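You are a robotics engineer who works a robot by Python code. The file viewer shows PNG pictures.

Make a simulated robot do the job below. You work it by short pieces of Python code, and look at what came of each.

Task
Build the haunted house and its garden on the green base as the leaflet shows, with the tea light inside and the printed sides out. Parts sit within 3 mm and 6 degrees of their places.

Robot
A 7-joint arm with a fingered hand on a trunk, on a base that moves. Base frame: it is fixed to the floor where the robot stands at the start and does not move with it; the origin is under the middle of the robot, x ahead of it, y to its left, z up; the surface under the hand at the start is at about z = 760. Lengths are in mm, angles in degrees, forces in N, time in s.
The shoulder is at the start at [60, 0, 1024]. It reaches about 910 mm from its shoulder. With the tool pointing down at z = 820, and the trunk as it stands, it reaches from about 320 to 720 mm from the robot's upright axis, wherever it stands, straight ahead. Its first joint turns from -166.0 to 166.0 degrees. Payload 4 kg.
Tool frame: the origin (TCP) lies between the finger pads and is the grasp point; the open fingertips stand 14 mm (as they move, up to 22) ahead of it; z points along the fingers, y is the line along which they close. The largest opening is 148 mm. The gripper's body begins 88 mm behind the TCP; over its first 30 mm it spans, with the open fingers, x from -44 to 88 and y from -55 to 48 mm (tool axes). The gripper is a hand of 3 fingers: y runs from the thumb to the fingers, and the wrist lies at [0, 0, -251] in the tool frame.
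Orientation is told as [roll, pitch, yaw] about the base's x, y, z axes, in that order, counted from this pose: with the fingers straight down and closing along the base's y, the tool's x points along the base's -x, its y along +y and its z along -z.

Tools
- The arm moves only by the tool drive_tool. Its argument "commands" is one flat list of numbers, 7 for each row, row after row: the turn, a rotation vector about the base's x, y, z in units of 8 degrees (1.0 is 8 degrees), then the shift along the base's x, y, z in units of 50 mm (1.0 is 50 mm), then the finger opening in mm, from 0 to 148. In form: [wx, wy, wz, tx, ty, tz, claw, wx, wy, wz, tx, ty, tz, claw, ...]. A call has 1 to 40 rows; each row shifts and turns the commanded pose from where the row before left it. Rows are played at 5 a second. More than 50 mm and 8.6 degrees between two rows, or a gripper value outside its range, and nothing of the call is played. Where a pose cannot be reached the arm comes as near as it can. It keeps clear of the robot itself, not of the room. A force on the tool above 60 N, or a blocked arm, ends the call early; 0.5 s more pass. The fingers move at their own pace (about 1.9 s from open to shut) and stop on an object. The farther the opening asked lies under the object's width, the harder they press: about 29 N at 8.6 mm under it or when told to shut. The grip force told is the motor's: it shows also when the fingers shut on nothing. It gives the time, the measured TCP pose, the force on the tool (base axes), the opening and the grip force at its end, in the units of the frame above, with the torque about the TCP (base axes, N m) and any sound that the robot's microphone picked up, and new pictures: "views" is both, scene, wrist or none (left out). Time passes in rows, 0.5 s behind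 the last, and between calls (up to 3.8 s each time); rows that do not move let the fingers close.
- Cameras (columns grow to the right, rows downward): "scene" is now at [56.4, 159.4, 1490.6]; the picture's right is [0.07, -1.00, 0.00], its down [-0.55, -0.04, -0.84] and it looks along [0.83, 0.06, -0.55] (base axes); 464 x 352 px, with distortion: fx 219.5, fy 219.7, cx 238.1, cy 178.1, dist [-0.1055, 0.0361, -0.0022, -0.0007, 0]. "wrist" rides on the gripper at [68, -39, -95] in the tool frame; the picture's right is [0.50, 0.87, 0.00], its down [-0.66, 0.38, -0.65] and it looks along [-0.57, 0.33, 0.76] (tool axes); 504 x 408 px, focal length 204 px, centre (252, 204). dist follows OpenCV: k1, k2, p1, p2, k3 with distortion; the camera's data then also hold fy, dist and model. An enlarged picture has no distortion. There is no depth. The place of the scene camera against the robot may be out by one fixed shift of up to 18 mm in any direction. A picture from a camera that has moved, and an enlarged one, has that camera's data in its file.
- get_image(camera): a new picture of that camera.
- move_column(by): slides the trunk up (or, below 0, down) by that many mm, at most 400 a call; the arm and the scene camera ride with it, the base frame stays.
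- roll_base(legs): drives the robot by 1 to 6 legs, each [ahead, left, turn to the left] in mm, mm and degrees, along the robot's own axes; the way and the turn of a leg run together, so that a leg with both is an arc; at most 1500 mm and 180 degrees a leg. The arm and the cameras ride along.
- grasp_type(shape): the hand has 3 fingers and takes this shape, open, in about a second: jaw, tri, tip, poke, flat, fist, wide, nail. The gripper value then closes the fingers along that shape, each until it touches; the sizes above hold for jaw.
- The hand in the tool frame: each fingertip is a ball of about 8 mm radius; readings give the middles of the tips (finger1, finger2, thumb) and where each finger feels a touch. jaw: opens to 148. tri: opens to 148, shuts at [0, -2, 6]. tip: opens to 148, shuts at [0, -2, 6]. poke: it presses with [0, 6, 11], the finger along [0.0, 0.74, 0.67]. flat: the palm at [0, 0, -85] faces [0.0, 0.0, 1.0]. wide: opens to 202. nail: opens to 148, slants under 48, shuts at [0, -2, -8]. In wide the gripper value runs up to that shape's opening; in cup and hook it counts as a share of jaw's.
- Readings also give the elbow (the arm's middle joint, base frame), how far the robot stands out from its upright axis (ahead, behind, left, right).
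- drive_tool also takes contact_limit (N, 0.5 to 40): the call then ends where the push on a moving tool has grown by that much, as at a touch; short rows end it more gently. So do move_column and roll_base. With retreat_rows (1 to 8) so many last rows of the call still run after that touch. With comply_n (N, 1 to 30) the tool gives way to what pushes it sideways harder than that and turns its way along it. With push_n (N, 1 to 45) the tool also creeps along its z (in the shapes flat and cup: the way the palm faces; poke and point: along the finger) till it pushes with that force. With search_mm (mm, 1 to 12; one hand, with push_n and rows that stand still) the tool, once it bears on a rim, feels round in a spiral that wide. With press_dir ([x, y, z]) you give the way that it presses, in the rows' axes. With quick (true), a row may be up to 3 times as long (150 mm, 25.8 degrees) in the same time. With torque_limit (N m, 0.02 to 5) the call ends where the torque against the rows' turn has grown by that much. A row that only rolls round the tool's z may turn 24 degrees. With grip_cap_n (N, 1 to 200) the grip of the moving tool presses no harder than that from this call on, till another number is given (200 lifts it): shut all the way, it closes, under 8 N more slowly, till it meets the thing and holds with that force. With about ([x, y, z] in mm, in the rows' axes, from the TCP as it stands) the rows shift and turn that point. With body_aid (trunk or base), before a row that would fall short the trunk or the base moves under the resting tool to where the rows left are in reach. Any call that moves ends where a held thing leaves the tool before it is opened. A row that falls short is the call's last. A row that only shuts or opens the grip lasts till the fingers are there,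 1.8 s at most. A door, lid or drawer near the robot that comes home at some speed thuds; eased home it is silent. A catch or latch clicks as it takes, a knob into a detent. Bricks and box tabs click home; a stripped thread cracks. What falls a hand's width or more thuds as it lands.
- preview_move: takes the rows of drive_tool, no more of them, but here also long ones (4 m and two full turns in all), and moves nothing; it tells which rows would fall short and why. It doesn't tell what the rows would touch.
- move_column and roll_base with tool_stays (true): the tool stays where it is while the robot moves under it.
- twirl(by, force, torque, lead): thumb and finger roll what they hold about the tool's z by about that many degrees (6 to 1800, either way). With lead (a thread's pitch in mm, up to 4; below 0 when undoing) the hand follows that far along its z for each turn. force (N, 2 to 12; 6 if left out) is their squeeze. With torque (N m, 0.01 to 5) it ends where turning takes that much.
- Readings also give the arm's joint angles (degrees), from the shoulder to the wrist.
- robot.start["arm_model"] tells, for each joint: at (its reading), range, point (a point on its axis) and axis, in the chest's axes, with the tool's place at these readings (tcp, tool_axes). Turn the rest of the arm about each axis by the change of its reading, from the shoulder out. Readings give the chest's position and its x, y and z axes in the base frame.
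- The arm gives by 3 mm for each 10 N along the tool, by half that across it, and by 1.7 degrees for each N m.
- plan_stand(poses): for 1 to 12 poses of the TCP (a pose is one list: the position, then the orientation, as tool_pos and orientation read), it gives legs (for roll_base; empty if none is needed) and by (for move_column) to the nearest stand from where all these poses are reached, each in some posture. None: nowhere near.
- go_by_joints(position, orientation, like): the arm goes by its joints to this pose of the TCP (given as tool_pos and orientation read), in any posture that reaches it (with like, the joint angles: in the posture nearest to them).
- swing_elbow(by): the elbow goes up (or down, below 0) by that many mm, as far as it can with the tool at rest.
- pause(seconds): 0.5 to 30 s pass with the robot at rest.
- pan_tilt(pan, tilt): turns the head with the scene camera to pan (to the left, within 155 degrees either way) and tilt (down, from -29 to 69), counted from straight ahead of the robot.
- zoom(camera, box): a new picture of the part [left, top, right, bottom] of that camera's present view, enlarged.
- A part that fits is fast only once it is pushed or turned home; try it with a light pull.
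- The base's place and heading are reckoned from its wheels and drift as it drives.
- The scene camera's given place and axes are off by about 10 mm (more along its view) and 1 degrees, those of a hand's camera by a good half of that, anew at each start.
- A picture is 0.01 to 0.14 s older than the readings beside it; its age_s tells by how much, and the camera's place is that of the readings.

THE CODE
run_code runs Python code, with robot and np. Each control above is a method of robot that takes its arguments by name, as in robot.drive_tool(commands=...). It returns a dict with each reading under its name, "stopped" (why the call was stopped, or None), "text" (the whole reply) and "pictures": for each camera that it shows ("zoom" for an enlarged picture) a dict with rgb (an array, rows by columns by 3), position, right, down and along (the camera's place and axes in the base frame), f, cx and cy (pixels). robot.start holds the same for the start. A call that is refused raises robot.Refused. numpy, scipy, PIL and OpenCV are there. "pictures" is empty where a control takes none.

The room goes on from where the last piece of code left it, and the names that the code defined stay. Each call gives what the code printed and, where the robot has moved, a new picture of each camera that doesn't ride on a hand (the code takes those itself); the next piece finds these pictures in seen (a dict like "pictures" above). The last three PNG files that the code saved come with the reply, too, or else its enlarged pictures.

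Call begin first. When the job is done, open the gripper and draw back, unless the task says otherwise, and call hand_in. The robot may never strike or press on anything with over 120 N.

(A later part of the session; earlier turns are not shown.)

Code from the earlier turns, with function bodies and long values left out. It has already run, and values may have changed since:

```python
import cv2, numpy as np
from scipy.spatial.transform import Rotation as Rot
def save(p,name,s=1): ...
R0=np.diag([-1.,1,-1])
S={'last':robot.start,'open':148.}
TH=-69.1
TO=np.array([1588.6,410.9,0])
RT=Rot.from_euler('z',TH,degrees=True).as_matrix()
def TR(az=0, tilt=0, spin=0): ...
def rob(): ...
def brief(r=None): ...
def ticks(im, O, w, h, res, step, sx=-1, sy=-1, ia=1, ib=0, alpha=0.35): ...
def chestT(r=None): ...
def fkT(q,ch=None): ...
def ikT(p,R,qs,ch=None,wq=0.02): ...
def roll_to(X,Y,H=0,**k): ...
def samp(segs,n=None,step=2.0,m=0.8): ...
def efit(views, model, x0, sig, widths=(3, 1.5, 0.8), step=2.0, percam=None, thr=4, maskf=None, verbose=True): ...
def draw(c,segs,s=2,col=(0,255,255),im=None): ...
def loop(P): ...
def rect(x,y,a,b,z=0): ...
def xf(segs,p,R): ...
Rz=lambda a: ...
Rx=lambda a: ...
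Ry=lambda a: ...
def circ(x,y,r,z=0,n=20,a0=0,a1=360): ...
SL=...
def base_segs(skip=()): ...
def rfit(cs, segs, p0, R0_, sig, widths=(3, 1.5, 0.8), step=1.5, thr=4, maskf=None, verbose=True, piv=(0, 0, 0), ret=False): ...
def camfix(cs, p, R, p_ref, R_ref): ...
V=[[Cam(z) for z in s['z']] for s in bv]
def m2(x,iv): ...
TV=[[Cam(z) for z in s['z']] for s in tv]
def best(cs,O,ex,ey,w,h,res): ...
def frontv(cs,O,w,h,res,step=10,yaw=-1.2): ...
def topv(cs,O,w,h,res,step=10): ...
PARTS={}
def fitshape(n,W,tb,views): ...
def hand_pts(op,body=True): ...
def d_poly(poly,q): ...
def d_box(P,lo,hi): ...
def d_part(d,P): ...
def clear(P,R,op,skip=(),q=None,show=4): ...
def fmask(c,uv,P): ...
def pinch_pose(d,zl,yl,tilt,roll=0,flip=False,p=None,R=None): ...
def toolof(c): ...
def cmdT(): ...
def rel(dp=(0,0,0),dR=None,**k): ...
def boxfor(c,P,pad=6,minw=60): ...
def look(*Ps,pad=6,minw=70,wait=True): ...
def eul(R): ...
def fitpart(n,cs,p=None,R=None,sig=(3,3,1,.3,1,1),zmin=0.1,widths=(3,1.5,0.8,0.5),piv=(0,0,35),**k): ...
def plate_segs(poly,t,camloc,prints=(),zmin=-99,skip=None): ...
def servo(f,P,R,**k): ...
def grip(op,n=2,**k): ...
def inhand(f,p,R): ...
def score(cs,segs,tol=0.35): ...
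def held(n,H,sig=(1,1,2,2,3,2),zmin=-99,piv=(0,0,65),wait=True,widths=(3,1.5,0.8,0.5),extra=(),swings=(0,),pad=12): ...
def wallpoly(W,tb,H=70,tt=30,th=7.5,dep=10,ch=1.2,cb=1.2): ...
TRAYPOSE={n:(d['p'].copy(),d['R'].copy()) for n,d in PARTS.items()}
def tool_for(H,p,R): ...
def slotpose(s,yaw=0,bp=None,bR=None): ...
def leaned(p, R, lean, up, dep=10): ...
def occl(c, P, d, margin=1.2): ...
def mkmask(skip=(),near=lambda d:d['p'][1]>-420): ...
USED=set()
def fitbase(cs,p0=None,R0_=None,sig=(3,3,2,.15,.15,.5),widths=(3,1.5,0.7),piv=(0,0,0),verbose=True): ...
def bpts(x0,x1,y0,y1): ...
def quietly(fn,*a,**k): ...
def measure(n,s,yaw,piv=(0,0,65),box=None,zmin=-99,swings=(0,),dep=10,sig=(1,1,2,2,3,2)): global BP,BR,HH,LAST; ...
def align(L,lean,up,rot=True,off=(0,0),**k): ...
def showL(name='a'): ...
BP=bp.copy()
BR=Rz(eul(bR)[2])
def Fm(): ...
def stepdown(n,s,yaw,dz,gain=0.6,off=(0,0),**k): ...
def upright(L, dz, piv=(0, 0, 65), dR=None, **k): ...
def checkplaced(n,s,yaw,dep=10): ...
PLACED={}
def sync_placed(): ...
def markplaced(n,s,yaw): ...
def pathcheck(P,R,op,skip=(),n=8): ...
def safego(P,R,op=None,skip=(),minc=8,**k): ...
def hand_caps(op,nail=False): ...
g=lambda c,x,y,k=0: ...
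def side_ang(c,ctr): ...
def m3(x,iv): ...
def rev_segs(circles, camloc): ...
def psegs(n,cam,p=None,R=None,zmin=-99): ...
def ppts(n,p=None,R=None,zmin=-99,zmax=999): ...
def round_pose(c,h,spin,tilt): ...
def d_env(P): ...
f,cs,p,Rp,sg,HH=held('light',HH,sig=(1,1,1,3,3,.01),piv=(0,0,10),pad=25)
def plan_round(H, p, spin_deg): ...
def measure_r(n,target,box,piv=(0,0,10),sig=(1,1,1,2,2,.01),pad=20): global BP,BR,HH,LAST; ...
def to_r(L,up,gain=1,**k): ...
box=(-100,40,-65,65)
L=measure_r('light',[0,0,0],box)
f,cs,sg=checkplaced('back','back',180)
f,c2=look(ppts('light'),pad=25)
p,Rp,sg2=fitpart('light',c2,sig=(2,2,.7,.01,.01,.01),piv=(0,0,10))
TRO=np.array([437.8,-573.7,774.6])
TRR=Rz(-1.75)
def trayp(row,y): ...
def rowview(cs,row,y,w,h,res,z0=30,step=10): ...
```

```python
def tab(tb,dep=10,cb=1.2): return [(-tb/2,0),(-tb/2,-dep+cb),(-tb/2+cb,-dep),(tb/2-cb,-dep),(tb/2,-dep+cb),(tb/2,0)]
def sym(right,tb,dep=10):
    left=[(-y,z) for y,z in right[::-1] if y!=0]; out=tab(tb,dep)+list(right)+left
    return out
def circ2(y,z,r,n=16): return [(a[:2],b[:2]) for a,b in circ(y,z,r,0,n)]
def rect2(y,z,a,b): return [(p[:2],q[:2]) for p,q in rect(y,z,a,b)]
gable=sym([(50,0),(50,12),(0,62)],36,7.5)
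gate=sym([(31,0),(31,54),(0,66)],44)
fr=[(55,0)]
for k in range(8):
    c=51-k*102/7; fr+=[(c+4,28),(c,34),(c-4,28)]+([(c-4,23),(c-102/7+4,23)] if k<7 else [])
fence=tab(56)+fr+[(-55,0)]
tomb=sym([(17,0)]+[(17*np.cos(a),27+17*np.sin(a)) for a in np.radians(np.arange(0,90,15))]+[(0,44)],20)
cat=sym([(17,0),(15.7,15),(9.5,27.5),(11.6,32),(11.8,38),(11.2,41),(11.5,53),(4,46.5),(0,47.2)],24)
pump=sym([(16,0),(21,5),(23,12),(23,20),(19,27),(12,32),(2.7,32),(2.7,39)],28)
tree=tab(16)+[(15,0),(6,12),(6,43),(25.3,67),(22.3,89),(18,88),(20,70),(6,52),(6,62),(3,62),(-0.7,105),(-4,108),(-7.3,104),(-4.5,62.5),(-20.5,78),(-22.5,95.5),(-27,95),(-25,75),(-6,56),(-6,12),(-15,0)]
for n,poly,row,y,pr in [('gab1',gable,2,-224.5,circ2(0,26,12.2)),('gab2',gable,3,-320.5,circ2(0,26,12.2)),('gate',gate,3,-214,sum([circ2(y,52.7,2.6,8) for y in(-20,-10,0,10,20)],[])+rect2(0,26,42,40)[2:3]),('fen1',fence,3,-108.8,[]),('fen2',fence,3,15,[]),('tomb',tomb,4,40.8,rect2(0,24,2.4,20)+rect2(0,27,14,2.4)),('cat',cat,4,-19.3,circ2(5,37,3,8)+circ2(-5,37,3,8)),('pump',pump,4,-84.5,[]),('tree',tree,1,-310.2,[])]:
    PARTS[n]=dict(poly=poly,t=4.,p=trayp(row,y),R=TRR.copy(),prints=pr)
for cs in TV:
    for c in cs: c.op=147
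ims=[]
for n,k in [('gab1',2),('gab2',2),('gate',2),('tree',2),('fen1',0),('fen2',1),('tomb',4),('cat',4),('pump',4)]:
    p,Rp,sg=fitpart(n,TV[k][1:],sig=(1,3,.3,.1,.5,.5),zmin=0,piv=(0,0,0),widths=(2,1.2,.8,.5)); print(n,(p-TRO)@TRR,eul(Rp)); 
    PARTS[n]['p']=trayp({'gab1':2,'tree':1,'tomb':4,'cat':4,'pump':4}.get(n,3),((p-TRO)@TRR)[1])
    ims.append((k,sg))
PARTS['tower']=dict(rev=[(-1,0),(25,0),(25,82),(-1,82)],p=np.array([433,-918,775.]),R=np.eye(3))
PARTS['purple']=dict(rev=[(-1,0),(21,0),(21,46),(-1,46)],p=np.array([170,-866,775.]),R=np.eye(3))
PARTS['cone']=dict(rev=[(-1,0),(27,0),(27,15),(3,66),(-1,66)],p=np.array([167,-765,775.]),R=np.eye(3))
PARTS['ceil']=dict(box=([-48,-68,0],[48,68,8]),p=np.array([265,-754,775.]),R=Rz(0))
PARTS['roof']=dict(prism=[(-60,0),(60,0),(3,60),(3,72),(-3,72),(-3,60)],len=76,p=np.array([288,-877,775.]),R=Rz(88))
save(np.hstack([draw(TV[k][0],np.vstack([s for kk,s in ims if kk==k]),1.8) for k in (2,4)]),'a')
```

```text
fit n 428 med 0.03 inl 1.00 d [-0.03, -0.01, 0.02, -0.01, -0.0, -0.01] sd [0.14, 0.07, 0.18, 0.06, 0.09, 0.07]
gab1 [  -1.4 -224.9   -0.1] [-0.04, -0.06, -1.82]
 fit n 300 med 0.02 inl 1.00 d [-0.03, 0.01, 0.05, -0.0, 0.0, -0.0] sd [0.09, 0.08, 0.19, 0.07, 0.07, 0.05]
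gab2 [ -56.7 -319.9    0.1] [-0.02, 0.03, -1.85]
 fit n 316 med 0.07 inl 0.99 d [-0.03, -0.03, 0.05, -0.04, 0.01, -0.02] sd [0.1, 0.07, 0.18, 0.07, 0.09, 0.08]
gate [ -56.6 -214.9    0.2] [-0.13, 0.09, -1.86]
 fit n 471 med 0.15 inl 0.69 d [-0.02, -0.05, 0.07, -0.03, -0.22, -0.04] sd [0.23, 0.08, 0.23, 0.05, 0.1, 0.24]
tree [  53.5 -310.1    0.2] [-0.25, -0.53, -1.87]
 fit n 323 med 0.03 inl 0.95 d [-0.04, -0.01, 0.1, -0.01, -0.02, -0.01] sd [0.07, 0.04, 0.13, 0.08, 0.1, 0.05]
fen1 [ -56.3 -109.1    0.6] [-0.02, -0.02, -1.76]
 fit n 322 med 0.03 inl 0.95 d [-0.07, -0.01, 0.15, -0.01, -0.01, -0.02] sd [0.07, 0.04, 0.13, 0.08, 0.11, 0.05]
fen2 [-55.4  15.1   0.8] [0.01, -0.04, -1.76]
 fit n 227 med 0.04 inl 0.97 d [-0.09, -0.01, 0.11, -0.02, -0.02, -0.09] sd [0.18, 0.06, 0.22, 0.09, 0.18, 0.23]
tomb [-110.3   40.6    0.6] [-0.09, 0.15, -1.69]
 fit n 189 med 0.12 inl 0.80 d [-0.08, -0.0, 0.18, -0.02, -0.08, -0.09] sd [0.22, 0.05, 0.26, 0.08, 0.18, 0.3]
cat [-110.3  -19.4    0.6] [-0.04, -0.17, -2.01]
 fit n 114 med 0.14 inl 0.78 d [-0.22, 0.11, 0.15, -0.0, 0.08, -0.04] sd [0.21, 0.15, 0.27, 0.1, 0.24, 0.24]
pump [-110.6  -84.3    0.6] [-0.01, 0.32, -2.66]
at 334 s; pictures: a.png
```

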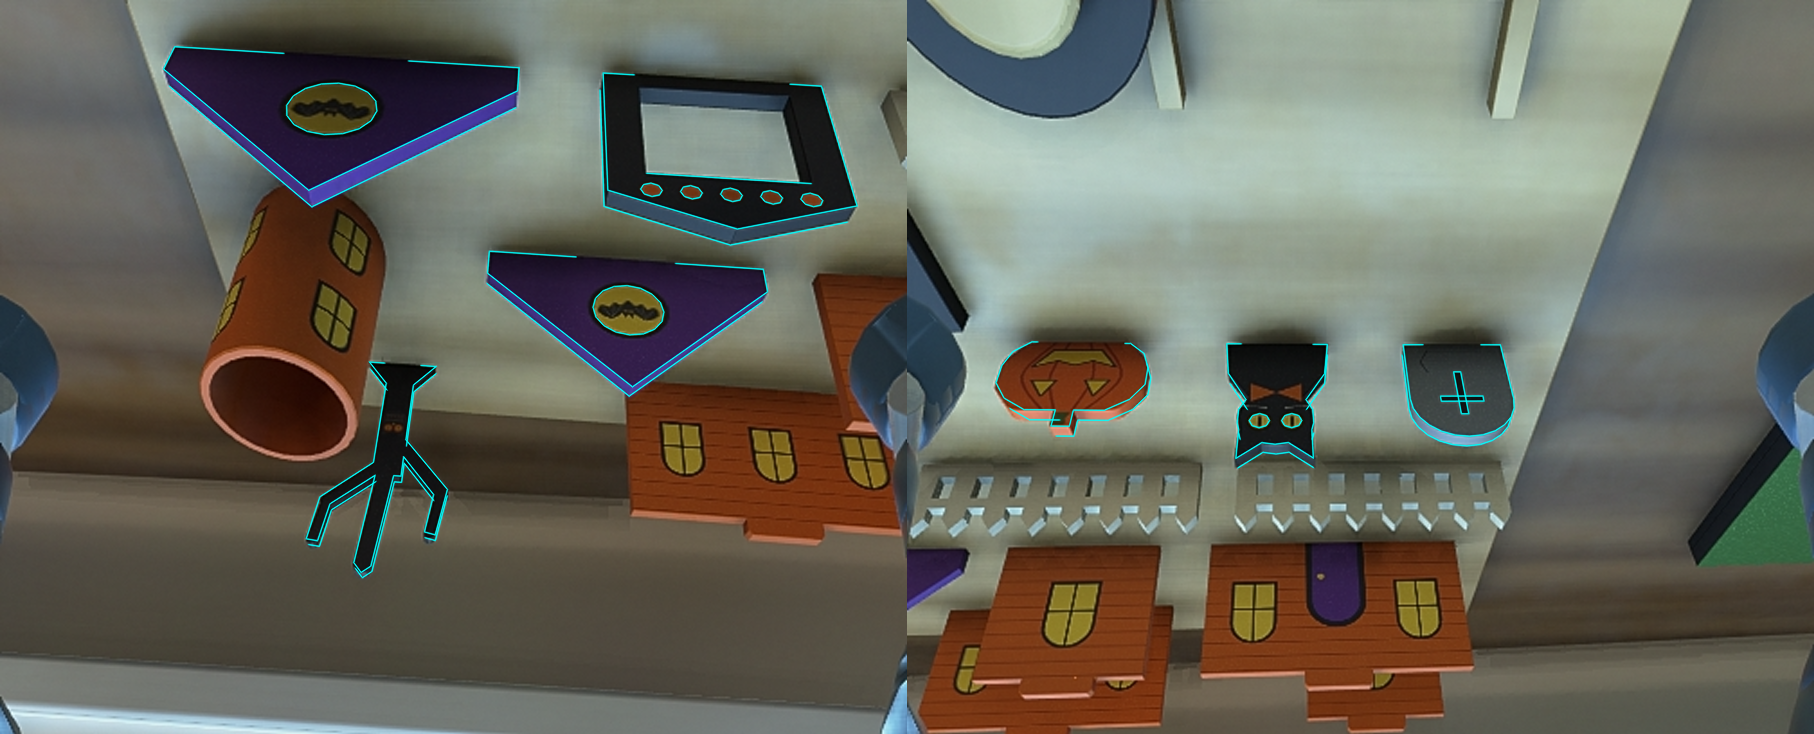

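```python
BP0=BP.copy(); BR0=BR.copy(); print(BP0,eul(BR0))
safego([330,-400,930],TR(0,15,-60),op=100,skip=['light'])
safego([370,-550,930],TR(-20,22,-40))
f,cs=look(ppts('front',zmin=0),pad=15)
p,Rp,sg=fitpart('front',cs,sig=(5,5,1,.3,.5,1),zmin=0,widths=(6,3,1.2,.5),piv=(0,0,0)); print(p-PARTS['front']['p'],eul(Rp))
A=Rz(eul(Rp)[2]-eul(PARTS['front']['R'])[2]); p_old=PARTS['front']['p'].copy(); p[2]=p_old[2]+0.5
for n,d in PARTS.items():
    if n not in PLACED and n not in('rail1','disk'): d['p']=p+A@(d['p']-p_old); d['R']=A@d['R']
TRO=p+A@(TRO-p_old); TRR=A@TRR
def reanchor(p_obs,R_obs,p_nom,R_nom):
    global TO,TH,RT
    a=Rot.from_matrix(R_nom@R_obs.T).as_rotvec(degrees=True)[2]; A=Rz(a)
    po=np.array(p_obs,float)*[1,1,0]; pn=np.array(p_nom,float)*[1,1,0]
    TO=TO+RT@(po-A.T@pn); RT=RT@A.T; TH=TH-a
    print('reanchor',(po-pn)[:2],round(-a,2),'robot',rob())
def chestat(X,Y,z=None,H=0): return np.array([X,Y,chestT()[0][2] if z is None else z]),Rz(H)
def testpose(P,R,stand,op,skip=(),seed=None):
    ch=chestat(*stand); az=np.degrees(np.arctan2(P[1]-stand[1],P[0]-stand[0]-60)); sp=np.degrees(np.arctan2(R[1,1],R[0,1]))-90
    sp=(sp+270)%360-270
    q,e=ikT(P,R,seed if seed is not None else [-az,70,0,45,0,60,np.clip(az-(sp+90),-170,170)],ch)
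    J=fkT(q,ch)[2]; return 'err %.1f ext %.0f q %s %s'%(e,np.linalg.norm(J[5]-J[1]),q.round(0),clear(P,R,op,skip))
for t in (16,18):
    P,R=pinch_pose(PARTS['sideA'],65,0,t,roll=-10); print('A',t,P,P-251*R[:,2],testpose(P,R,(-290,-515),24))
for t in (2,4,6):
    P,R=pinch_pose(PARTS['sideB'],65,0,t,roll=10); print('B',t,P,P-251*R[:,2],testpose(P,R,(-290,-700),24))
for s,yaw,roll in (('right',90,-10),('left',-90,10)):
    ps,Rs=slotpose(s,yaw); P,R=pinch_pose(PARTS['sideA'],65,0,-3.3,roll=roll,p=ps,R=Rs); print(s,P,P-251*R[:,2],testpose(P,R,(-290,-372),24))
```

```text
[ 395.6 -166.5  780.1] [0.0, 0.0, -0.05]
 fit n 302 med 0.04 inl 0.97 d [-0.05, 0.02, 0.07, 0.09, -0.03, 0.1] sd [0.1, 0.06, 0.12, 0.07, 0.07, 0.08]
[ 0.1 -0.1  2. ] [-0.01, -0.03, -1.98]
A 16 [ 495.4 -553.7  846.6] [ 427.8 -509.5 1084.3] err 0.0 ext 658 q [-2. 78. -6. 28. -5. 59.  4.] [(1.5, 'front', 1), (2.9, 'sideA', 3), (11.0, 'sill', 8), (51.5, 'tray', 0)]
A 18 [ 495.2 -553.7  846.7] [ 419.2 -509.6 1081.8] err 0.0 ext 650 q [-3. 74. -7. 37. -5. 52.  5.] [(0.6, 'front', 1), (2.8, 'sideA', 3), (12.6, 'sill', 5), (51.0, 'tray', 0)]
B 2 [ 437.  -694.4  846.1] [ 427.4 -737.7 1093.1] err 0.0 ext 658 q [ 5. 78.  5. 27.  5. 73. -3.] [(3.3, 'sideB', 6), (29.3, 'front', 4), (38.8, 'fen1', 1), (49.1, 'sill', 9)]
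B 4 [ 436.8 -694.4  846.2] [ 418.4 -737.3 1092.8] err 0.0 ext 650 q [ 5. 73.  6. 37.  5. 67. -3.] [(3.3, 'sideB', 3), (29.4, 'front', 4), (37.5, 'fen1', 1), (52.3, 'gab1', 7)]
B 6 [ 436.6 -694.4  846.3] [ 409.5 -736.9 1092.2] err 0.0 ext 641 q [ 5. 70.  6. 43.  5. 61. -3.] [(3.3, 'sideB', 6), (29.5, 'front', 4), (36.2, 'fen1', 1), (52.5, 'gab1', 7)]
right [ 394.6 -220.9  850.9] [ 351.1 -206.4 1097.6] err 0.0 ext 604 q [-18.  60.  -4.  62.  -3.  49. -72.] [(5.5, 'back', 7), (42.1, 'light', 3), (53.9, 'base', 3), (73.4, 'table', 3)]
left [ 394.7 -112.1  850.9] [ 351.2 -126.5 1097.6] err 0.0 ext 631 q [-23.  67.  -1.  49.  -0.  54. 113.] [(5.5, 'back', 4), (35.2, 'wall', 2), (42.1, 'light', 6), (53.9, 'base', 6)]
at 337 s; pictures: scene, 671_zoom.png
```

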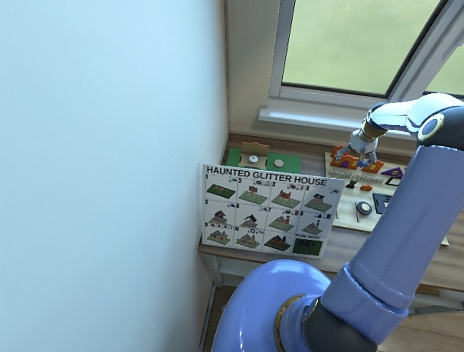

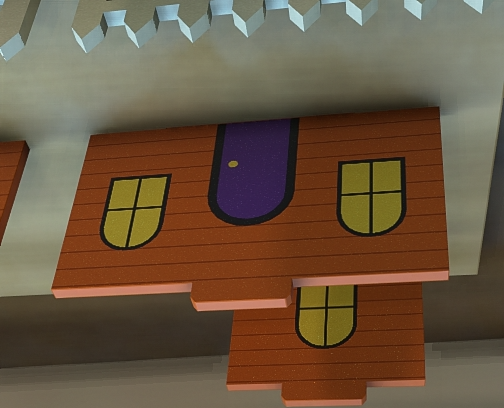

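```python
def stand(Y,X=-290):
    (x,y),h=rob()
    if abs(y-Y)>40:
        roll_to(-310,y); roll_to(-310,Y if Y<-420 else Y-6)
    for i in range(3):
        roll_to(X,Y); (x,y),h=rob()
        if abs(x-X)<4 and abs(y-Y)<6 and abs(h)<0.6: break
def locate(n,anchor=True,wide=True,pad=20):
    d=PARTS[n]
    f,cs=look(ppts(n,zmin=0),pad=pad)
    best_=None
    for off in ([(0,0)] if not wide else [(0,0),(4,0),(-4,0),(0,5),(0,-5)]):
        (p,Rp,sg),txt=quietly(fitpart,n,cs,d['p']+[off[0],off[1],0],d['R'],sig=(3,3,1,.2,1,1),zmin=0,widths=(3,1.5,0.8,0.5))
        sc=score(cs,sg)
        if best_ is None or sc>best_[0]: best_=(sc,p,Rp,sg,txt)
    sc,p,Rp,sg,txt=best_; print(n,'seen at',p,eul(Rp),'off',p-d['p'],txt[:30],'score',sc)
    return f,cs,p,Rp,sg
def approach(n,zl,yl,tilt,roll,op=24,flip=False,hover=30):
    global PK
    d=PARTS[n]; PK=dict(n=n,zl=zl,yl=yl,tilt=tilt,roll=roll,op=op,flip=flip)
    P,R=pinch_pose(d,zl,yl,tilt,roll,flip)
    safego(P+[-25,0,hover+45],R,op=op,step=30); safego(P+[0,0,hover],R,step=15,minc=4)
    f,cs,p,Rp,sg=locate(n)
    reanchor(p,d['R'] if abs(eul(Rp)[2]-eul(d['R'])[2])>1.2 or len(d['poly'])>18 else Rp,d['p'],d['R'])
    f,cs,p,Rp,sg=locate(n,wide=False)
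    P,R=pinch_pose(d,zl,yl,tilt,roll,flip,p=p,R=Rz(eul(Rp)[2])); r=servo(f,P,R,step=5,contact_limit=3)
    for i in range(3):
        f,cs,p,Rp,sg=locate(n,wide=False)
        P,R=pinch_pose(d,zl,yl,tilt,roll,flip,p=p,R=Rz(eul(Rp)[2])); e=P-toolof(f)[0]; print(' left',e)
        if np.abs(e[:2]).max()<0.7 and abs(e[2])<1.2 or i==2 or r['stopped']: break
        r=servo(f,P,R,step=3,contact_limit=3,quiet=True)
    PK.update(f=f,p=p,R=Rp); save(np.hstack([draw(f,[],1.4),draw(cs[0],sg,1.4)]),'a')
def take(cap=12,lift=22,swings=None):
    global HH
    n=PK['n']; piv=(0,PK['yl'],PK['zl']); HH=inhand(PK['f'],PK['p'],PK['R'])
    grip(15,grip_cap_n=cap); r=grip(0,4); print(r['fingertips'])
    r=rel([0,0,lift],step=3,contact_limit=6); print(r['fingertips'])
    t=PK['tilt']+(3.3 if not PK['flip'] else -3.3)
    f,cs,p,Rp,sg,HH=held(n,HH,piv=piv,swings=swings or (-t,-t+3,-t-3,-t/2,0),pad=25)
    PARTS[n].update(p=p,R=Rp); save(np.hstack([draw(f,[],1.4),draw(cs[0],sg,1.4)]),'a')
safego([330,-400,960],TR(0,5,-90),op=24)
stand(-700)
approach('sideB',65,0,4,10)
```

```text
robot (array([-308.2, -370. ]), 0.0) stop None [660.0, 348.0, 338.0, 324.0] tool [ 308.9 -397.5  960.6]
robot (array([-313.4, -707.2]), -0.10000000000000853) stop None [659.0, 348.0, 338.0, 323.0] tool [ 307.4 -737.7  959.3]
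robot (array([-290.1, -698.3]), -0.4000000000000057) stop None [659.0, 353.0, 338.0, 325.0] tool [ 329.5 -729.1  960.8]
sideB seen at [ 430.9 -695.7  777.6] [-0.58, -0.03, -2.16] off [-2.9 -2.5  2.5]  fit n 151 med 0.07 inl 0.90 d score 142
reanchor [-2.9 -2.5] -0.21 robot (array([-287.1, -698.4]), np.float64(-0.18724617042897762))
sideB seen at [ 434.2 -694.4  775.5] [0.03, 0.17, -1.73] off [ 0.4 -1.2  0.4]  fit n 213 med 0.06 inl 0.95 d score 205
 servo [ -2.8  -4.2 -28.9] [0.33, 0.19, -0.5]
t 349.3 T-pos [ 437.3 -693.9  847.3] F [-0.  -0.4  0.1] Tq [-0.01, -0.01, 0.01] open 23.3 grip 0.0 stop None {}
sideB seen at [ 434.5 -693.6  775. ] [0.02, 0.1, -1.85] off [ 0.8 -0.4 -0.1]  fit n 243 med 0.04 inl 0.96 d score 234
 left [-0.7 -0.8  0.3]
 servo [-0.7 -0.8  0.3] [-0.29, 0.02, 0.01]
sideB seen at [ 435.7 -694.2  774.5] [-0.1, 0.06, -1.89] off [ 1.9 -1.  -0.6]  fit n 241 med 0.04 inl 0.95 d score 228
 left [ 0.   0.2 -0.4]
at 351 s; pictures: scene, a.png
```

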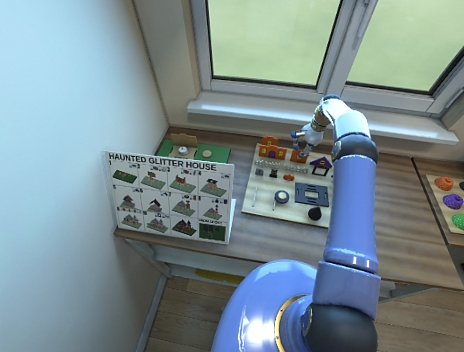

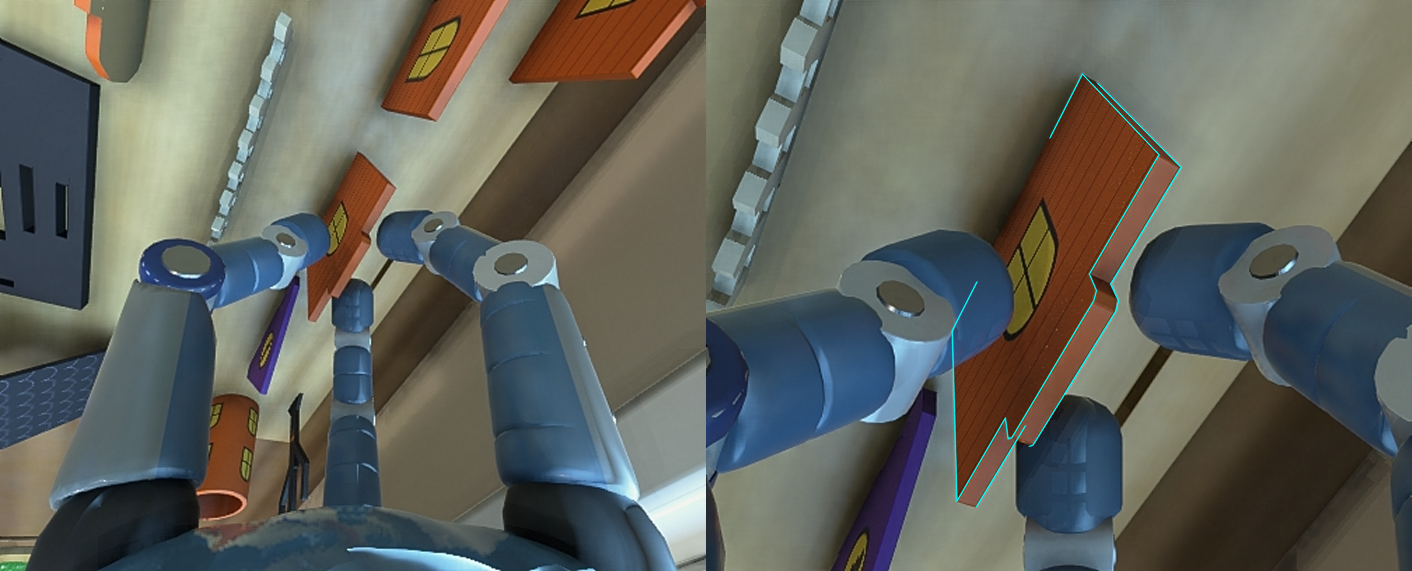

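```python
take()
```

```text
t 352.1 T-pos [ 437.  -696.6  846.3] F [-0.7  0.3 -0.2] Tq [0.02, -0.02, 0.02] open 14.7 grip 0.1 stop None {}
t 353.6 T-pos [ 436.7 -696.6  846.2] F [-0.2 -0.  -0.6] Tq [0.0, 0.03, 0.0] open 1.7 grip 12.2 stop None {'touch': [[2.6, 2.3, 5.4], [-3.3, 1.7, 5.6], [0.3, -4.0, 6.9]]}
[[6.1, 5.2, 6.0], [-6.2, 5.0, 4.8], [0.0, -9.1, 5.6]]
t 355.6 T-pos [ 437.4 -693.3  868.6] F [-0.6  0.1  0.2] Tq [-0.0, 0.04, 0.01] open 1.8 grip 11.8 stop None {'touch': [[3.7, 1.5, 4.7], [-3.1, 2.0, 4.8], [-0.3, -3.8, 6.2]]}
[[4.7, 4.7, 4.9], [-6.2, 5.0, 4.8], [0.0, -9.1, 5.6]]
fit n 245 med 0.04 inl 0.93 d [-0.06, -0.02, 0.17, -0.19, -0.01, 0.04] sd [0.13, 0.09, 0.34, 0.11, 0.06, 0.09] scores [231, 231, 192, 231, 133]
sideB at [ 439.9 -692.9  797.4] [0.95, -4.74, -2.34] in-hand pivot [-0.0, -2.05, 5.7] turned [0.8, -4.83, -0.43]
at 356 s; pictures: scene, a.png
```

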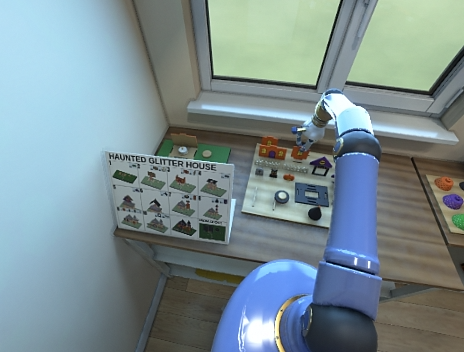

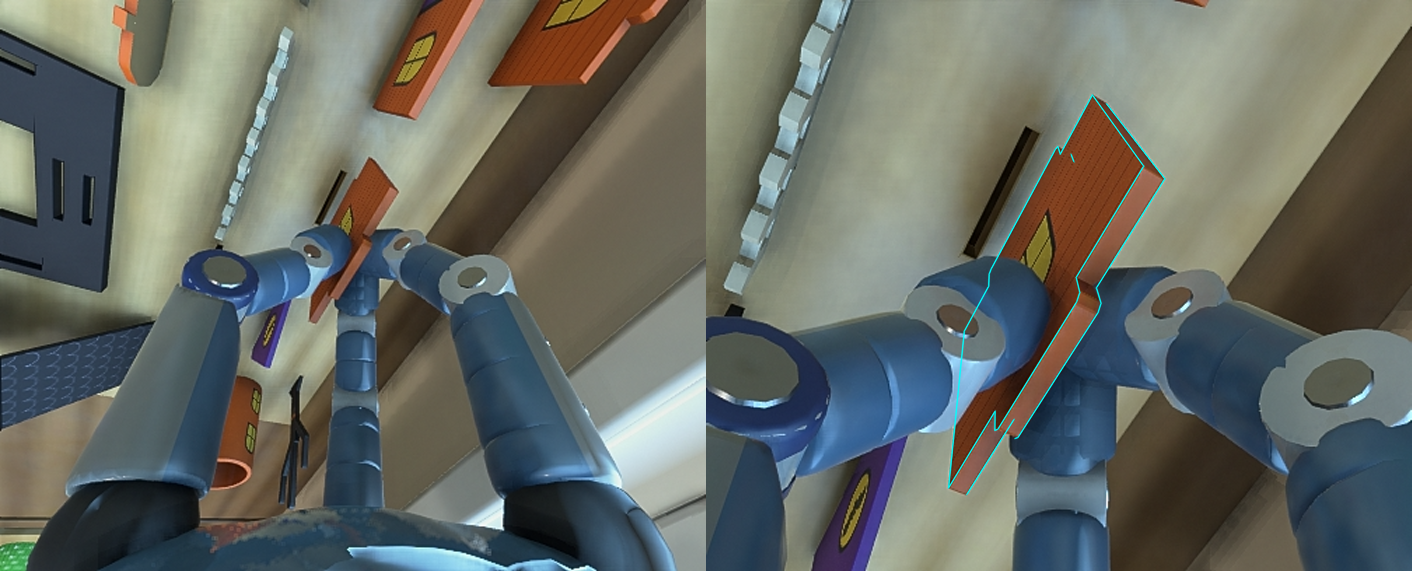

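```python
def pinch_pose(d,zl,yl,tilt,roll=0,flip=False,p=None,R=None):
    p=d['p'] if p is None else p; R=d['R'] if R is None else R
    Rt=R@Rx(roll)@Ry(-tilt)@Rz(90 if flip else -90)@R0
    return p+R@[0,yl,zl]-Rt@[0,-2.4-abs(tilt)*0.06,6],Rt
def findbase(box=(-160,45,-190,80)):
    global BP,BR
    f,cs=look(bpts(*box),pad=5); best_=None
    for off in [(0,0),(4,0),(-4,0),(0,5),(0,-5),(4,5),(-4,5),(4,-5),(-4,-5)]:
        try: bp,bR=fitbase(cs,BP0+[off[0],off[1],0],BR0,widths=(3,1.5,0.7),verbose=False)
        except ValueError: continue
        sc=score(cs,xf(base_segs(USED),bp,bR))
        if best_ is None or sc>best_[0]: best_=(sc,bp,bR)
        if off==(0,0): s0=sc
    sc,bp,bR=best_; print('base',bp,eul(bR),'score',sc,s0)
    im=draw(cs[0],xf(base_segs(USED),bp,bR),1.4)
    reanchor(bp,bR,BP0,BR0); BP=BP0.copy(); BR=BR0.copy(); sync_placed(); return im
def heldclear(n,P,R):
    d=PARTS[n]; p=P+R@HH[0]; Rp=R@HH[1]
    pts=samp(loop([np.r_[0,v] for v in d['poly']]),step=3,m=0)[0]@Rp.T+p if 'poly' in d else ppts(n,p,Rp)
    D=d_env(pts); D.update({k:d_part(v,pts) for k,v in PARTS.items() if k!=n})
    return sorted([(round(float(v.min()),1),k) for k,v in D.items()])[:3]
def carry_go(n,P,R,**k):
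    p0,R0_=cmdT(); rv=Rot.from_matrix(R@R0_.T).as_rotvec()
    w=min([heldclear(n,p0+t*(np.array(P)-p0),Rot.from_rotvec(rv*t).as_matrix()@R0_)[0] for t in np.linspace(0.1,1,10)])
    if w[0]<k.pop('minh',6): print('held part too near',w); raise RuntimeError('unsafe')
    k.setdefault('step',22); k.setdefault('astep',6)
    return safego(P,R,skip=[n],**k)
def sethold(n):
    P,R=cmdT(); PARTS[n].update(p=P+R@HH[0],R=R@HH[1])
n='sideB'
rel([-5,0,75],step=15,quiet=True)
carry_go(n,[330,-700,965],TR(0,0,-90))
stand(-372)
ps,Rs=slotpose('left',-90)
P,R=tool_for(HH,ps+[-25,0,105],Rs)
carry_go(n,[340,-250,965],TR(0,0,-130)); carry_go(n,P,R); sethold(n); print(S['last']['joint angles'])
save(findbase(),'a')
```

```text
robot (array([-309.4, -699.9]), np.float64(0.11275382957101954)) stop None [664.0, 348.0, 338.0, 325.0] tool [ 306.8 -696.8  964.2]
robot (array([-312.2, -373.6]), np.float64(-0.0872461704289833)) stop None [664.0, 348.0, 338.0, 325.0] tool [ 306.3 -375.2  964.1]
robot (array([-288.5, -372.3]), np.float64(0.4127538295710167)) stop None [665.0, 334.0, 338.0, 325.0] tool [ 328.5 -371.6  963.9]
[-30.6, 55.5, -12.4, 52.8, 7.3, 63.6, 111.4]
base [ 397.9 -164.4  780.1] [0.11, -0.05, 0.08] score 312 312
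reanchor [2.3 2.1] 0.13 robot (array([-291.3, -372.8]), np.float64(0.2842738186465681))
at 370 s; pictures: scene, a.png
```

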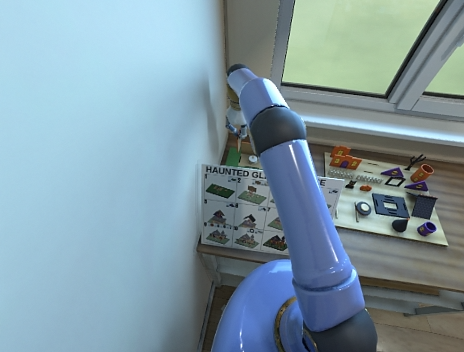

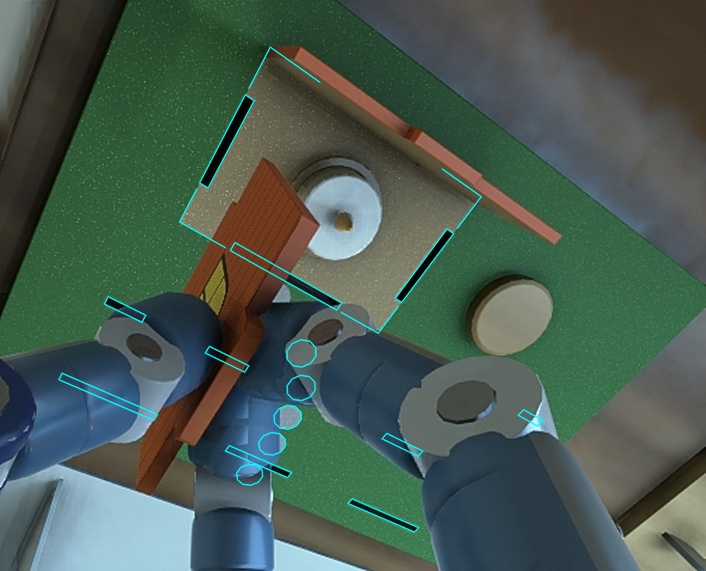

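```python
def measure(n,s,yaw,piv=None,box=None,zmin=-99,swings=(0,),dep=10,sig=(1,1,2,2,3,2)):
    global HH,BP,BR,LAST
    sx,sy,a,b=SL[s]; piv=(0,PK['yl'],PK['zl']) if piv is None else piv
    box=box or (sx-70,sx+45,sy-60,sy+60)
    (f,cs,p,Rp,sg,HH),txt=quietly(held,n,HH,piv=piv,extra=[bpts(*box),bpts(sx-a/2-8,sx+a/2+8,sy-b/2-8,sy+b/2+8)],zmin=zmin,swings=swings,sig=sig)
    PARTS[n].update(p=p,R=Rp)
    bp,bR=fitbase([f],widths=(3,2),verbose=False); BP=bp; BR=Rz(eul(bR)[2]); sync_placed()
    (bp,bR),t2=quietly(fitbase,cs[1:],bp,bR,widths=(1.2,0.6),piv=(sx,sy,0))
    ps,Rs=slotpose(s,yaw,bp,bR)
    e=(p+Rp@[0,0,-dep]-ps)@bR; ang=bR.T@Rot.from_matrix(Rp@Rs.T).as_rotvec(degrees=True)
    print('tab',e.round(2).tolist(),'ang',ang.round(1).tolist(),'|',txt.split('\n')[0][4:27],txt.split('in-hand pivot')[1].strip(),'|',t2[5:28],'F',Fm())
    BP=bp; BR=Rz(eul(bR)[2]); sync_placed()
    LAST=dict(f=f,cs=cs,p=p,R=Rp,sg=sg,bp=bp,bR=bR,ps=ps,Rs=Rs,e=e,ang=ang,n=n,dep=dep)
    return LAST
ps,Rs=slotpose('left',-90)
P,R=tool_for(HH,ps+[-8,0,24],Rs); carry_go(n,P,R,step=12,minh=4)
box=(-45,45,-30,75)
L=measure(n,'left',-90,box=box)
align(L,0,4,off=(-3,0),contact_limit=3)
L=measure(n,'left',-90,box=box); showL()
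```

```text
tab [-6.77, 0.06, 12.96] ang [-1.4, 0.0, 0.7] | n 248 med 0.02 inl 0.94 [-0.06, -2.17, 5.98] turned [-0.94, -0.02, -0.18] | n 145 med 0.04 inl 0.88 F [-0.2 -0.1  0.2]
tab [-2.87, 0.85, 3.58] ang [-0.1, 0.0, -0.0] | n 248 med 0.03 inl 0.95 [-0.03, -2.2, 5.89] turned [-0.11, 0.04, 0.0] | n 79 med 0.03 inl 0.91  F [ 0.1 -0.1 -0. ]
at 374 s; pictures: scene, a.png
```

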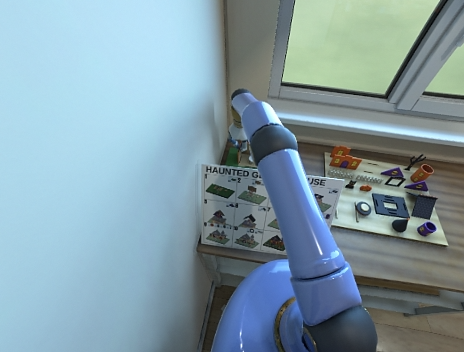

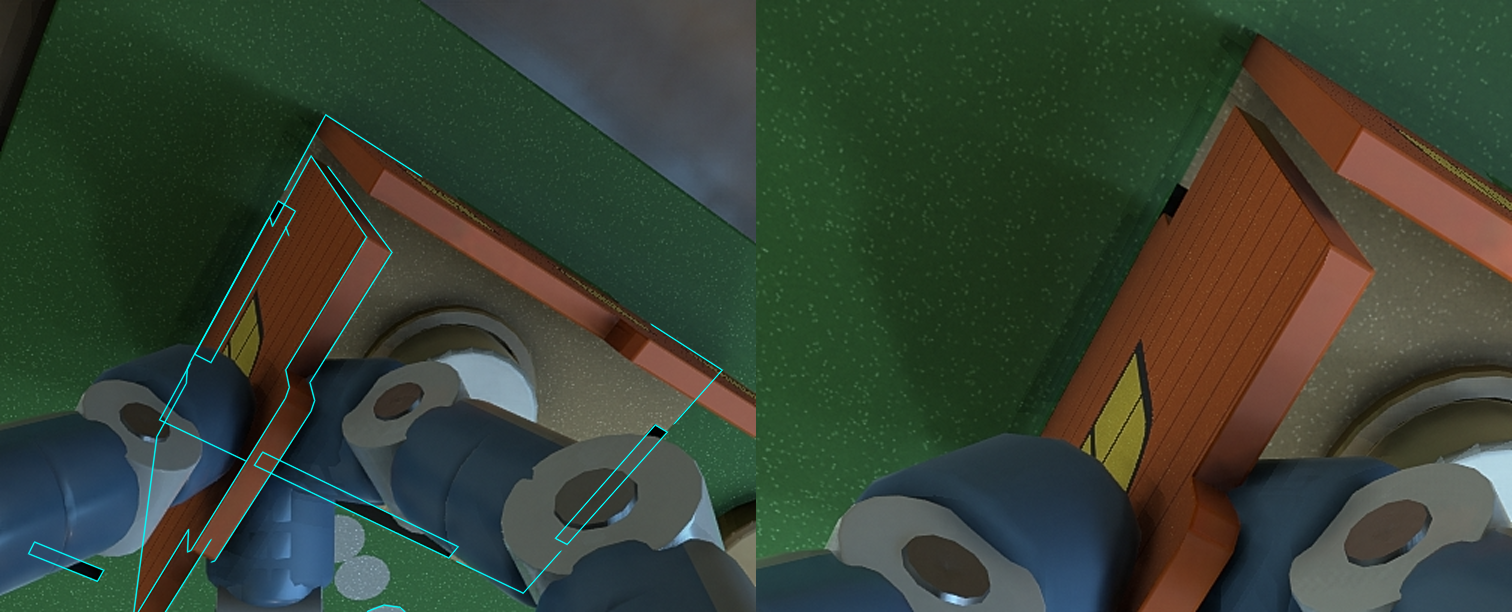

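```python
bp_,bR_=np.array([395.3,-163.2,778.8]),Rz(0.2)
def m4(x,iv): return xf(rect((x[0]+x[1])/2,(x[2]+x[3])/2,x[1]-x[0],x[2]-x[3]),bp_,bR_)
for cs_ in V:
    for c in cs_: c.op=147
xo,sd,_=efit([cs_[:1] for cs_ in V],m4,[-163,66.5,116,-213],[3,3,3,3],widths=(4,2,0.8),step=3,thr=8); print(xo,sd)
base_segs0=base_segs
def base_segs(skip=()):
    s=list(base_segs0(skip))+rect((xo[0]+xo[1])/2,(xo[2]+xo[3])/2,xo[1]-xo[0],xo[2]-xo[3])
    if 'boss' not in skip: s+=circ(2.3,-114.2,19.3,10.1,20)
    return np.array(s)
def measure(n,s,yaw,piv=None,box=None,zmin=-99,swings=(0,),dep=10,sig=(1,1,2,2,3,2)):
    global HH,BP,BR,LAST
    sx,sy,a,b=SL[s]; piv=(0,PK['yl'],PK['zl']) if piv is None else piv
    box=box or (sx-70,sx+45,sy-60,sy+60)
    (f,cs,p,Rp,sg,HH),txt=quietly(held,n,HH,piv=piv,extra=[bpts(*box),bpts(sx-a/2-8,sx+a/2+8,sy-b/2-8,sy+b/2+8)],zmin=zmin,swings=swings,sig=sig)
    PARTS[n].update(p=p,R=Rp)
    bp,bR=fitbase([f],widths=(3,2),verbose=False); BP=bp; BR=Rz(eul(bR)[2]); sync_placed()
    (bp,bR),t2=quietly(fitbase,[f]+cs[1:],bp,bR,widths=(1.2,0.6),piv=(sx,sy,0))
    ps,Rs=slotpose(s,yaw,bp,bR)
    e=(p+Rp@[0,0,-dep]-ps)@bR; ang=bR.T@Rot.from_matrix(Rp@Rs.T).as_rotvec(degrees=True)
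    print('tab',e.round(2).tolist(),'ang',ang.round(1).tolist(),'|',txt.split('\n')[0][4:27],txt.split('in-hand pivot')[1].strip(),'|',t2[5:28],'F',Fm())
    BP=bp; BR=Rz(eul(bR)[2]); sync_placed()
    LAST=dict(f=f,cs=cs,p=p,R=Rp,sg=sg,bp=bp,bR=bR,ps=ps,Rs=Rs,e=e,ang=ang,n=n,dep=dep)
    return LAST
def insert(meas,tol=(0.35,0.35),off=(0,0),maxit=16,goal=-3.0,h0=1.2):
    # peck the tab in: correct sideways while above the mouth, then go down; back off where it lands on the rim
    L=LAST; off=np.array(off,float); pushed=0
    for i in range(maxit):
        e=L['e']; ex=e[:2]-off; good=np.all(abs(ex)<np.array(tol))
        if e[2]<goal: print('IN'); return True
        if pushed>=2.0 and e[2]>-1.3 or Fm()[2]>2.0:
            print('  on the rim: back off'); d=np.r_[-ex*0.7,2.0+pushed*0.5]; pushed=0
        elif e[2]>h0+0.9: d=np.r_[-ex*0.8,-(e[2]-h0)]
        elif e[2]<-1.3: d=np.r_[0,0,-2.0]
        elif good or pushed>0:
            d=np.r_[-ex*0.4,-1.5-max(0,e[2])*0.6]; pushed+=1.0
        else: d=np.r_[-ex*0.8,max(0,0.6-e[2])]
        r=rel(d,quiet=True,step=2.5,contact_limit=4); L=meas()
    return False
meas=lambda **k:measure(n,'left',-90,box=box,**k)
L=meas(); ok=insert(meas,off=(-0.15,0.15)); showL()
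```

```text
fit n 707 med 0.08 inl 0.85
[-162.8   67.   117.1 -213.3] [0. 0. 0. 0.]
tab [-2.93, 0.88, 3.93] ang [-0.1, -0.2, -0.1] | n 248 med 0.03 inl 0.95 [-0.02, -2.2, 5.88] turned [-0.0, 0.01, -0.0] | n 956 med 0.10 inl 0.82 F [-0.2 -0.  -0.6]
tab [-0.57, 0.21, 1.21] ang [-0.1, -0.2, -0.1] | n 245 med 0.05 inl 0.84 [-0.07, -2.15, 6.05] turned [0.04, -0.0, -0.03] | n 1010 med 0.09 inl 0.8 F [-0.1 -0.  -0.4]
tab [-0.64, 0.17, 1.22] ang [-0.1, -0.1, -0.1] | n 247 med 0.05 inl 0.85 [-0.04, -2.16, 6.03] turned [-0.0, 0.02, -0.01] | n 1005 med 0.09 inl 0.8 F [-0.  -0.1 -0.3]
tab [-0.64, 0.16, 1.27] ang [-0.1, -0.1, -0.1] | n 246 med 0.05 inl 0.85 [-0.03, -2.17, 5.98] turned [-0.01, 0.01, 0.0] | n 1006 med 0.10 inl 0.8 F [ 0.3  0.1 -0.2]
tab [-0.64, 0.14, 1.27] ang [-0.1, -0.2, -0.1] | n 247 med 0.05 inl 0.85 [-0.03, -2.16, 5.99] turned [0.0, -0.0, -0.0] | n 1005 med 0.10 inl 0.8 F [-0.3  0.  -0.2]
tab [5.95, -0.0, 4.31] ang [-0.3, -3.5, 0.6] | n 197 med 0.10 inl 0.78 [1.32, -3.01, 3.46] turned [-0.26, -3.32, 0.75] | n 1096 med 0.10 inl 0.8 F [ 0.2 -0.2  0.1]
tab [-1.24, -0.23, -0.98] ang [-0.3, -2.4, -0.1] | n 249 med 0.03 inl 0.96 [-0.05, -2.15, 6.04] turned [0.11, 1.16, -0.71] | n 983 med 0.10 inl 0.79 F [0.4 0.1 0. ]
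tab [-1.91, -0.05, -0.14] ang [-0.2, -1.7, -0.1] | n 246 med 0.03 inl 0.97 [-0.0, -2.21, 5.87] turned [-0.0, 0.67, 0.01] | n 983 med 0.10 inl 0.80 F [0.2 0.5 0.3]
tab [-2.05, 0.56, 0.29] ang [-0.3, -0.3, -0.1] | n 248 med 0.03 inl 0.96 [-0.03, -2.2, 5.93] turned [-0.0, 1.31, -0.04] | n 994 med 0.09 inl 0.82 F [ 0.1 -0.   0. ]
tab [-0.32, 0.26, 0.23] ang [-0.3, -0.3, -0.1] | n 237 med 0.05 inl 0.88 [-0.07, -2.14, 6.06] turned [0.01, 0.01, -0.02] | n 1023 med 0.09 inl 0.8 F [ 0.1 -0.3  0. ]
tab [-0.17, 0.37, -1.0] ang [-0.3, -0.3, -0.1] | n 217 med 0.04 inl 0.96 [0.0, -2.2, 5.86] turned [-0.06, -0.02, 0.01] | n 1047 med 0.09 inl 0.8 F [ 0.3  0.1 -0.2]
tab [0.65, -0.04, -2.78] ang [-0.5, -0.7, -0.0] | n 216 med 0.06 inl 0.94 [0.01, -2.27, 5.62] turned [-0.14, -0.43, 0.08] | n 1049 med 0.10 inl 0.8 F [ 0.1  0.2 -0.2]
tab [-1.7, -0.42, -5.12] ang [-0.6, 1.0, -0.5] | n 209 med 0.09 inl 0.79 [-0.32, -1.89, 6.64] turned [-0.13, 1.78, -0.5] | n 1069 med 0.10 inl 0.8 F [-0.2 -0.  -0.2]
IN
at 387 s; pictures: scene, a.png
```

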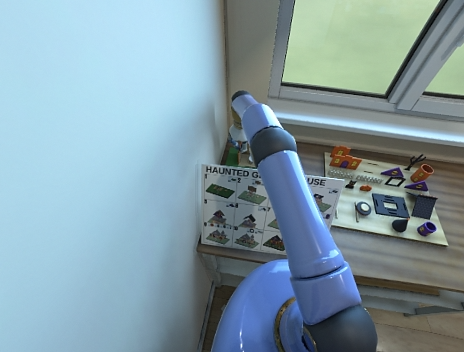

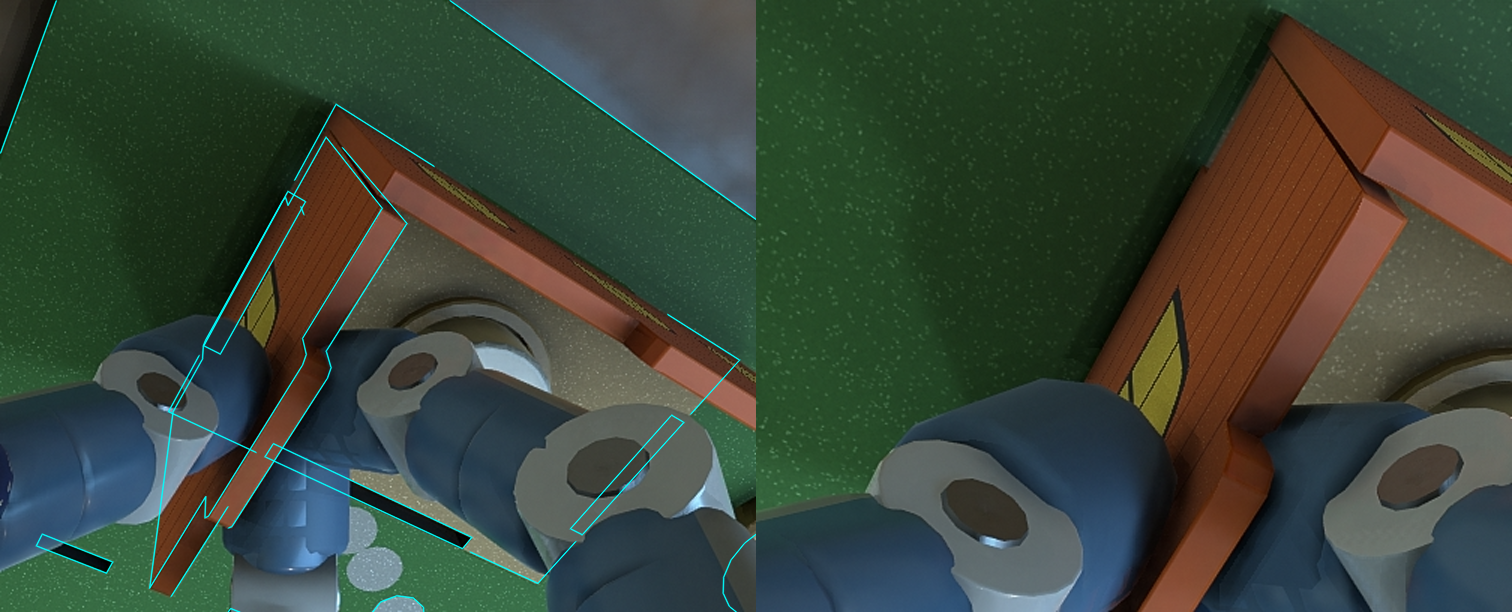

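```python
r=rel([0,0,-7.5],step=0.75,contact_limit=3)
L=meas(zmin=0,sig=(.3,.3,.5,2,.5,.5)); showL()
```

```text
t 389.8 T-pos [ 394.5 -111.6  849.7] F [-0.2 -0.2  2.1] Tq [-0.0, -0.04, -0.06] open 1.4 grip 12.2 stop None {'touch': [None, None, [0.0, -5.2, 5.8]]}
tab [-1.58, -0.02, -11.49] ang [0.1, 0.9, -0.4] | n 183 med 0.07 inl 0.82 [-0.36, -1.89, 6.62] turned [0.63, -0.07, 0.11] | n 1019 med 0.10 inl 0.8 F [-0.4 -0.1  2.3]
at 390 s; pictures: scene, a.png
```

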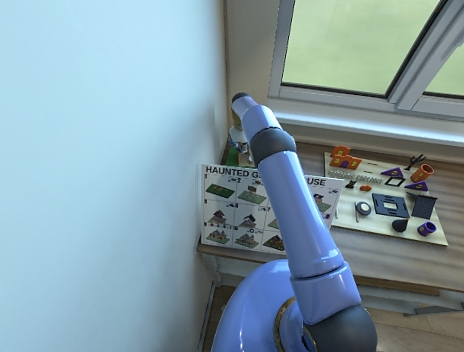

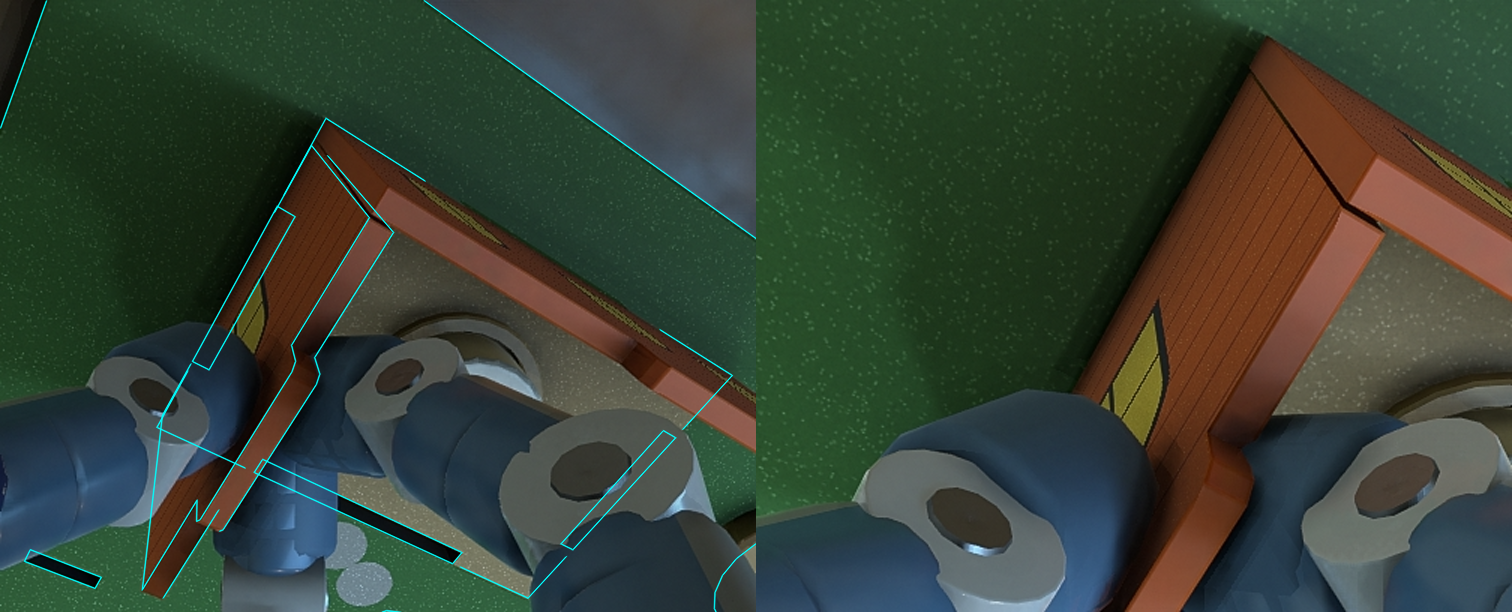

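```python
def release(n,s,yaw,op=22,up=30):
    rel([0,0,0.5],quiet=True); grip(op,3)
    rel([0,0,up],step=6,contact_limit=4,quiet=True)
    markplaced(n,s,yaw)
    return checkplaced(n,s,yaw)
f,cs,sg=release('sideB','left',-90); save(draw(cs[0],sg,1.2),'b')
safego([350,-200,950],TR(0,5,-150)); safego([330,-400,960],TR(0,5,-90))
stand(-515)
approach('sideA',67,0,16.5,-10,op=22)
```

```text
t 392.2 T-pos [ 395.5 -111.7  848.6] F [ 0.1 -1.2 -0.1] Tq [0.03, 0.01, 0.04] open 21.8 grip 0.1 stop None {}
 fit n 306 med 0.03 inl 0.98 d [0.02, 0.0, 0.05, -0.05, -0.01, -0.07] sd [0.04, 0.04, 0.13, 0.08, 0.11, 0.03]
 fit n 200 med 0.13 inl 0.78 d [-0.19, -0.02, -0.31, 0.04, 0.06, 0.01] sd [0.12, 0.1, 0.49, 0.1, 0.15, 0.1]
placed sideB [-1.28, -0.01, -1.54] [0.28, 0.6, -0.0]
robot (array([-307.4, -377.7]), np.float64(-0.01572618135342907)) stop None [662.0, 346.0, 338.0, 325.0] tool [ 312.5 -402.3  960.2]
robot (array([-313.3, -514.3]), np.float64(-0.01572618135342907)) stop None [662.0, 347.0, 338.0, 327.0] tool [ 309.7 -542.2  957.2]
robot (array([-283.6, -515.3]), np.float64(-0.3157261813534262)) stop None [663.0, 344.0, 338.0, 327.0] tool [ 332.6 -542.9  958.3]
robot (array([-290.5, -514.6]), np.float64(-0.01572618135342907)) stop None [662.0, 346.0, 338.0, 327.0] tool [ 326.4 -539.   956.5]
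sideA seen at [ 490.8 -556.7  775.3] [-0.01, 0.11, -2.05] off [-2.9 -1.9  0.2]  fit n 187 med 0.06 inl 0.91 d score 180
reanchor [-2.9 -1.9] -0.1 robot (array([-287.7, -514. ]), np.float64(0.0793431380257772))
sideA seen at [ 493.7 -554.8  775.3] [-0.02, 0.1, -1.96] off [0.  0.  0.3]  fit n 187 med 0.06 inl 0.93 d score 179
 servo [ -5.9  -4.2 -26.7] [0.04, 0.4, -0.85]
t 408.1 T-pos [ 492.5 -554.4  848.5] F [-0.2  0.2  0.4] Tq [0.03, -0.0, 0.03] open 21.8 grip 0.0 stop None {}
sideA seen at [ 494.7 -554.8  775.2] [-0.04, 0.22, -1.97] off [1.  0.  0.2]  fit n 231 med 0.07 inl 0.91 d score 225
 left [1.2 0.5 0.4]
 servo [1.2 0.5 0.4] [0.22, -0.23, 0.18]
sideA seen at [ 494.  -554.6  776.5] [-0.07, 0.2, -2.02] off [0.3 0.2 1.5]  fit n 231 med 0.07 inl 0.89 d score 228
 left [ 0.   0.3 -0.4]
at 410 s; pictures: scene, b.png, a.png
```

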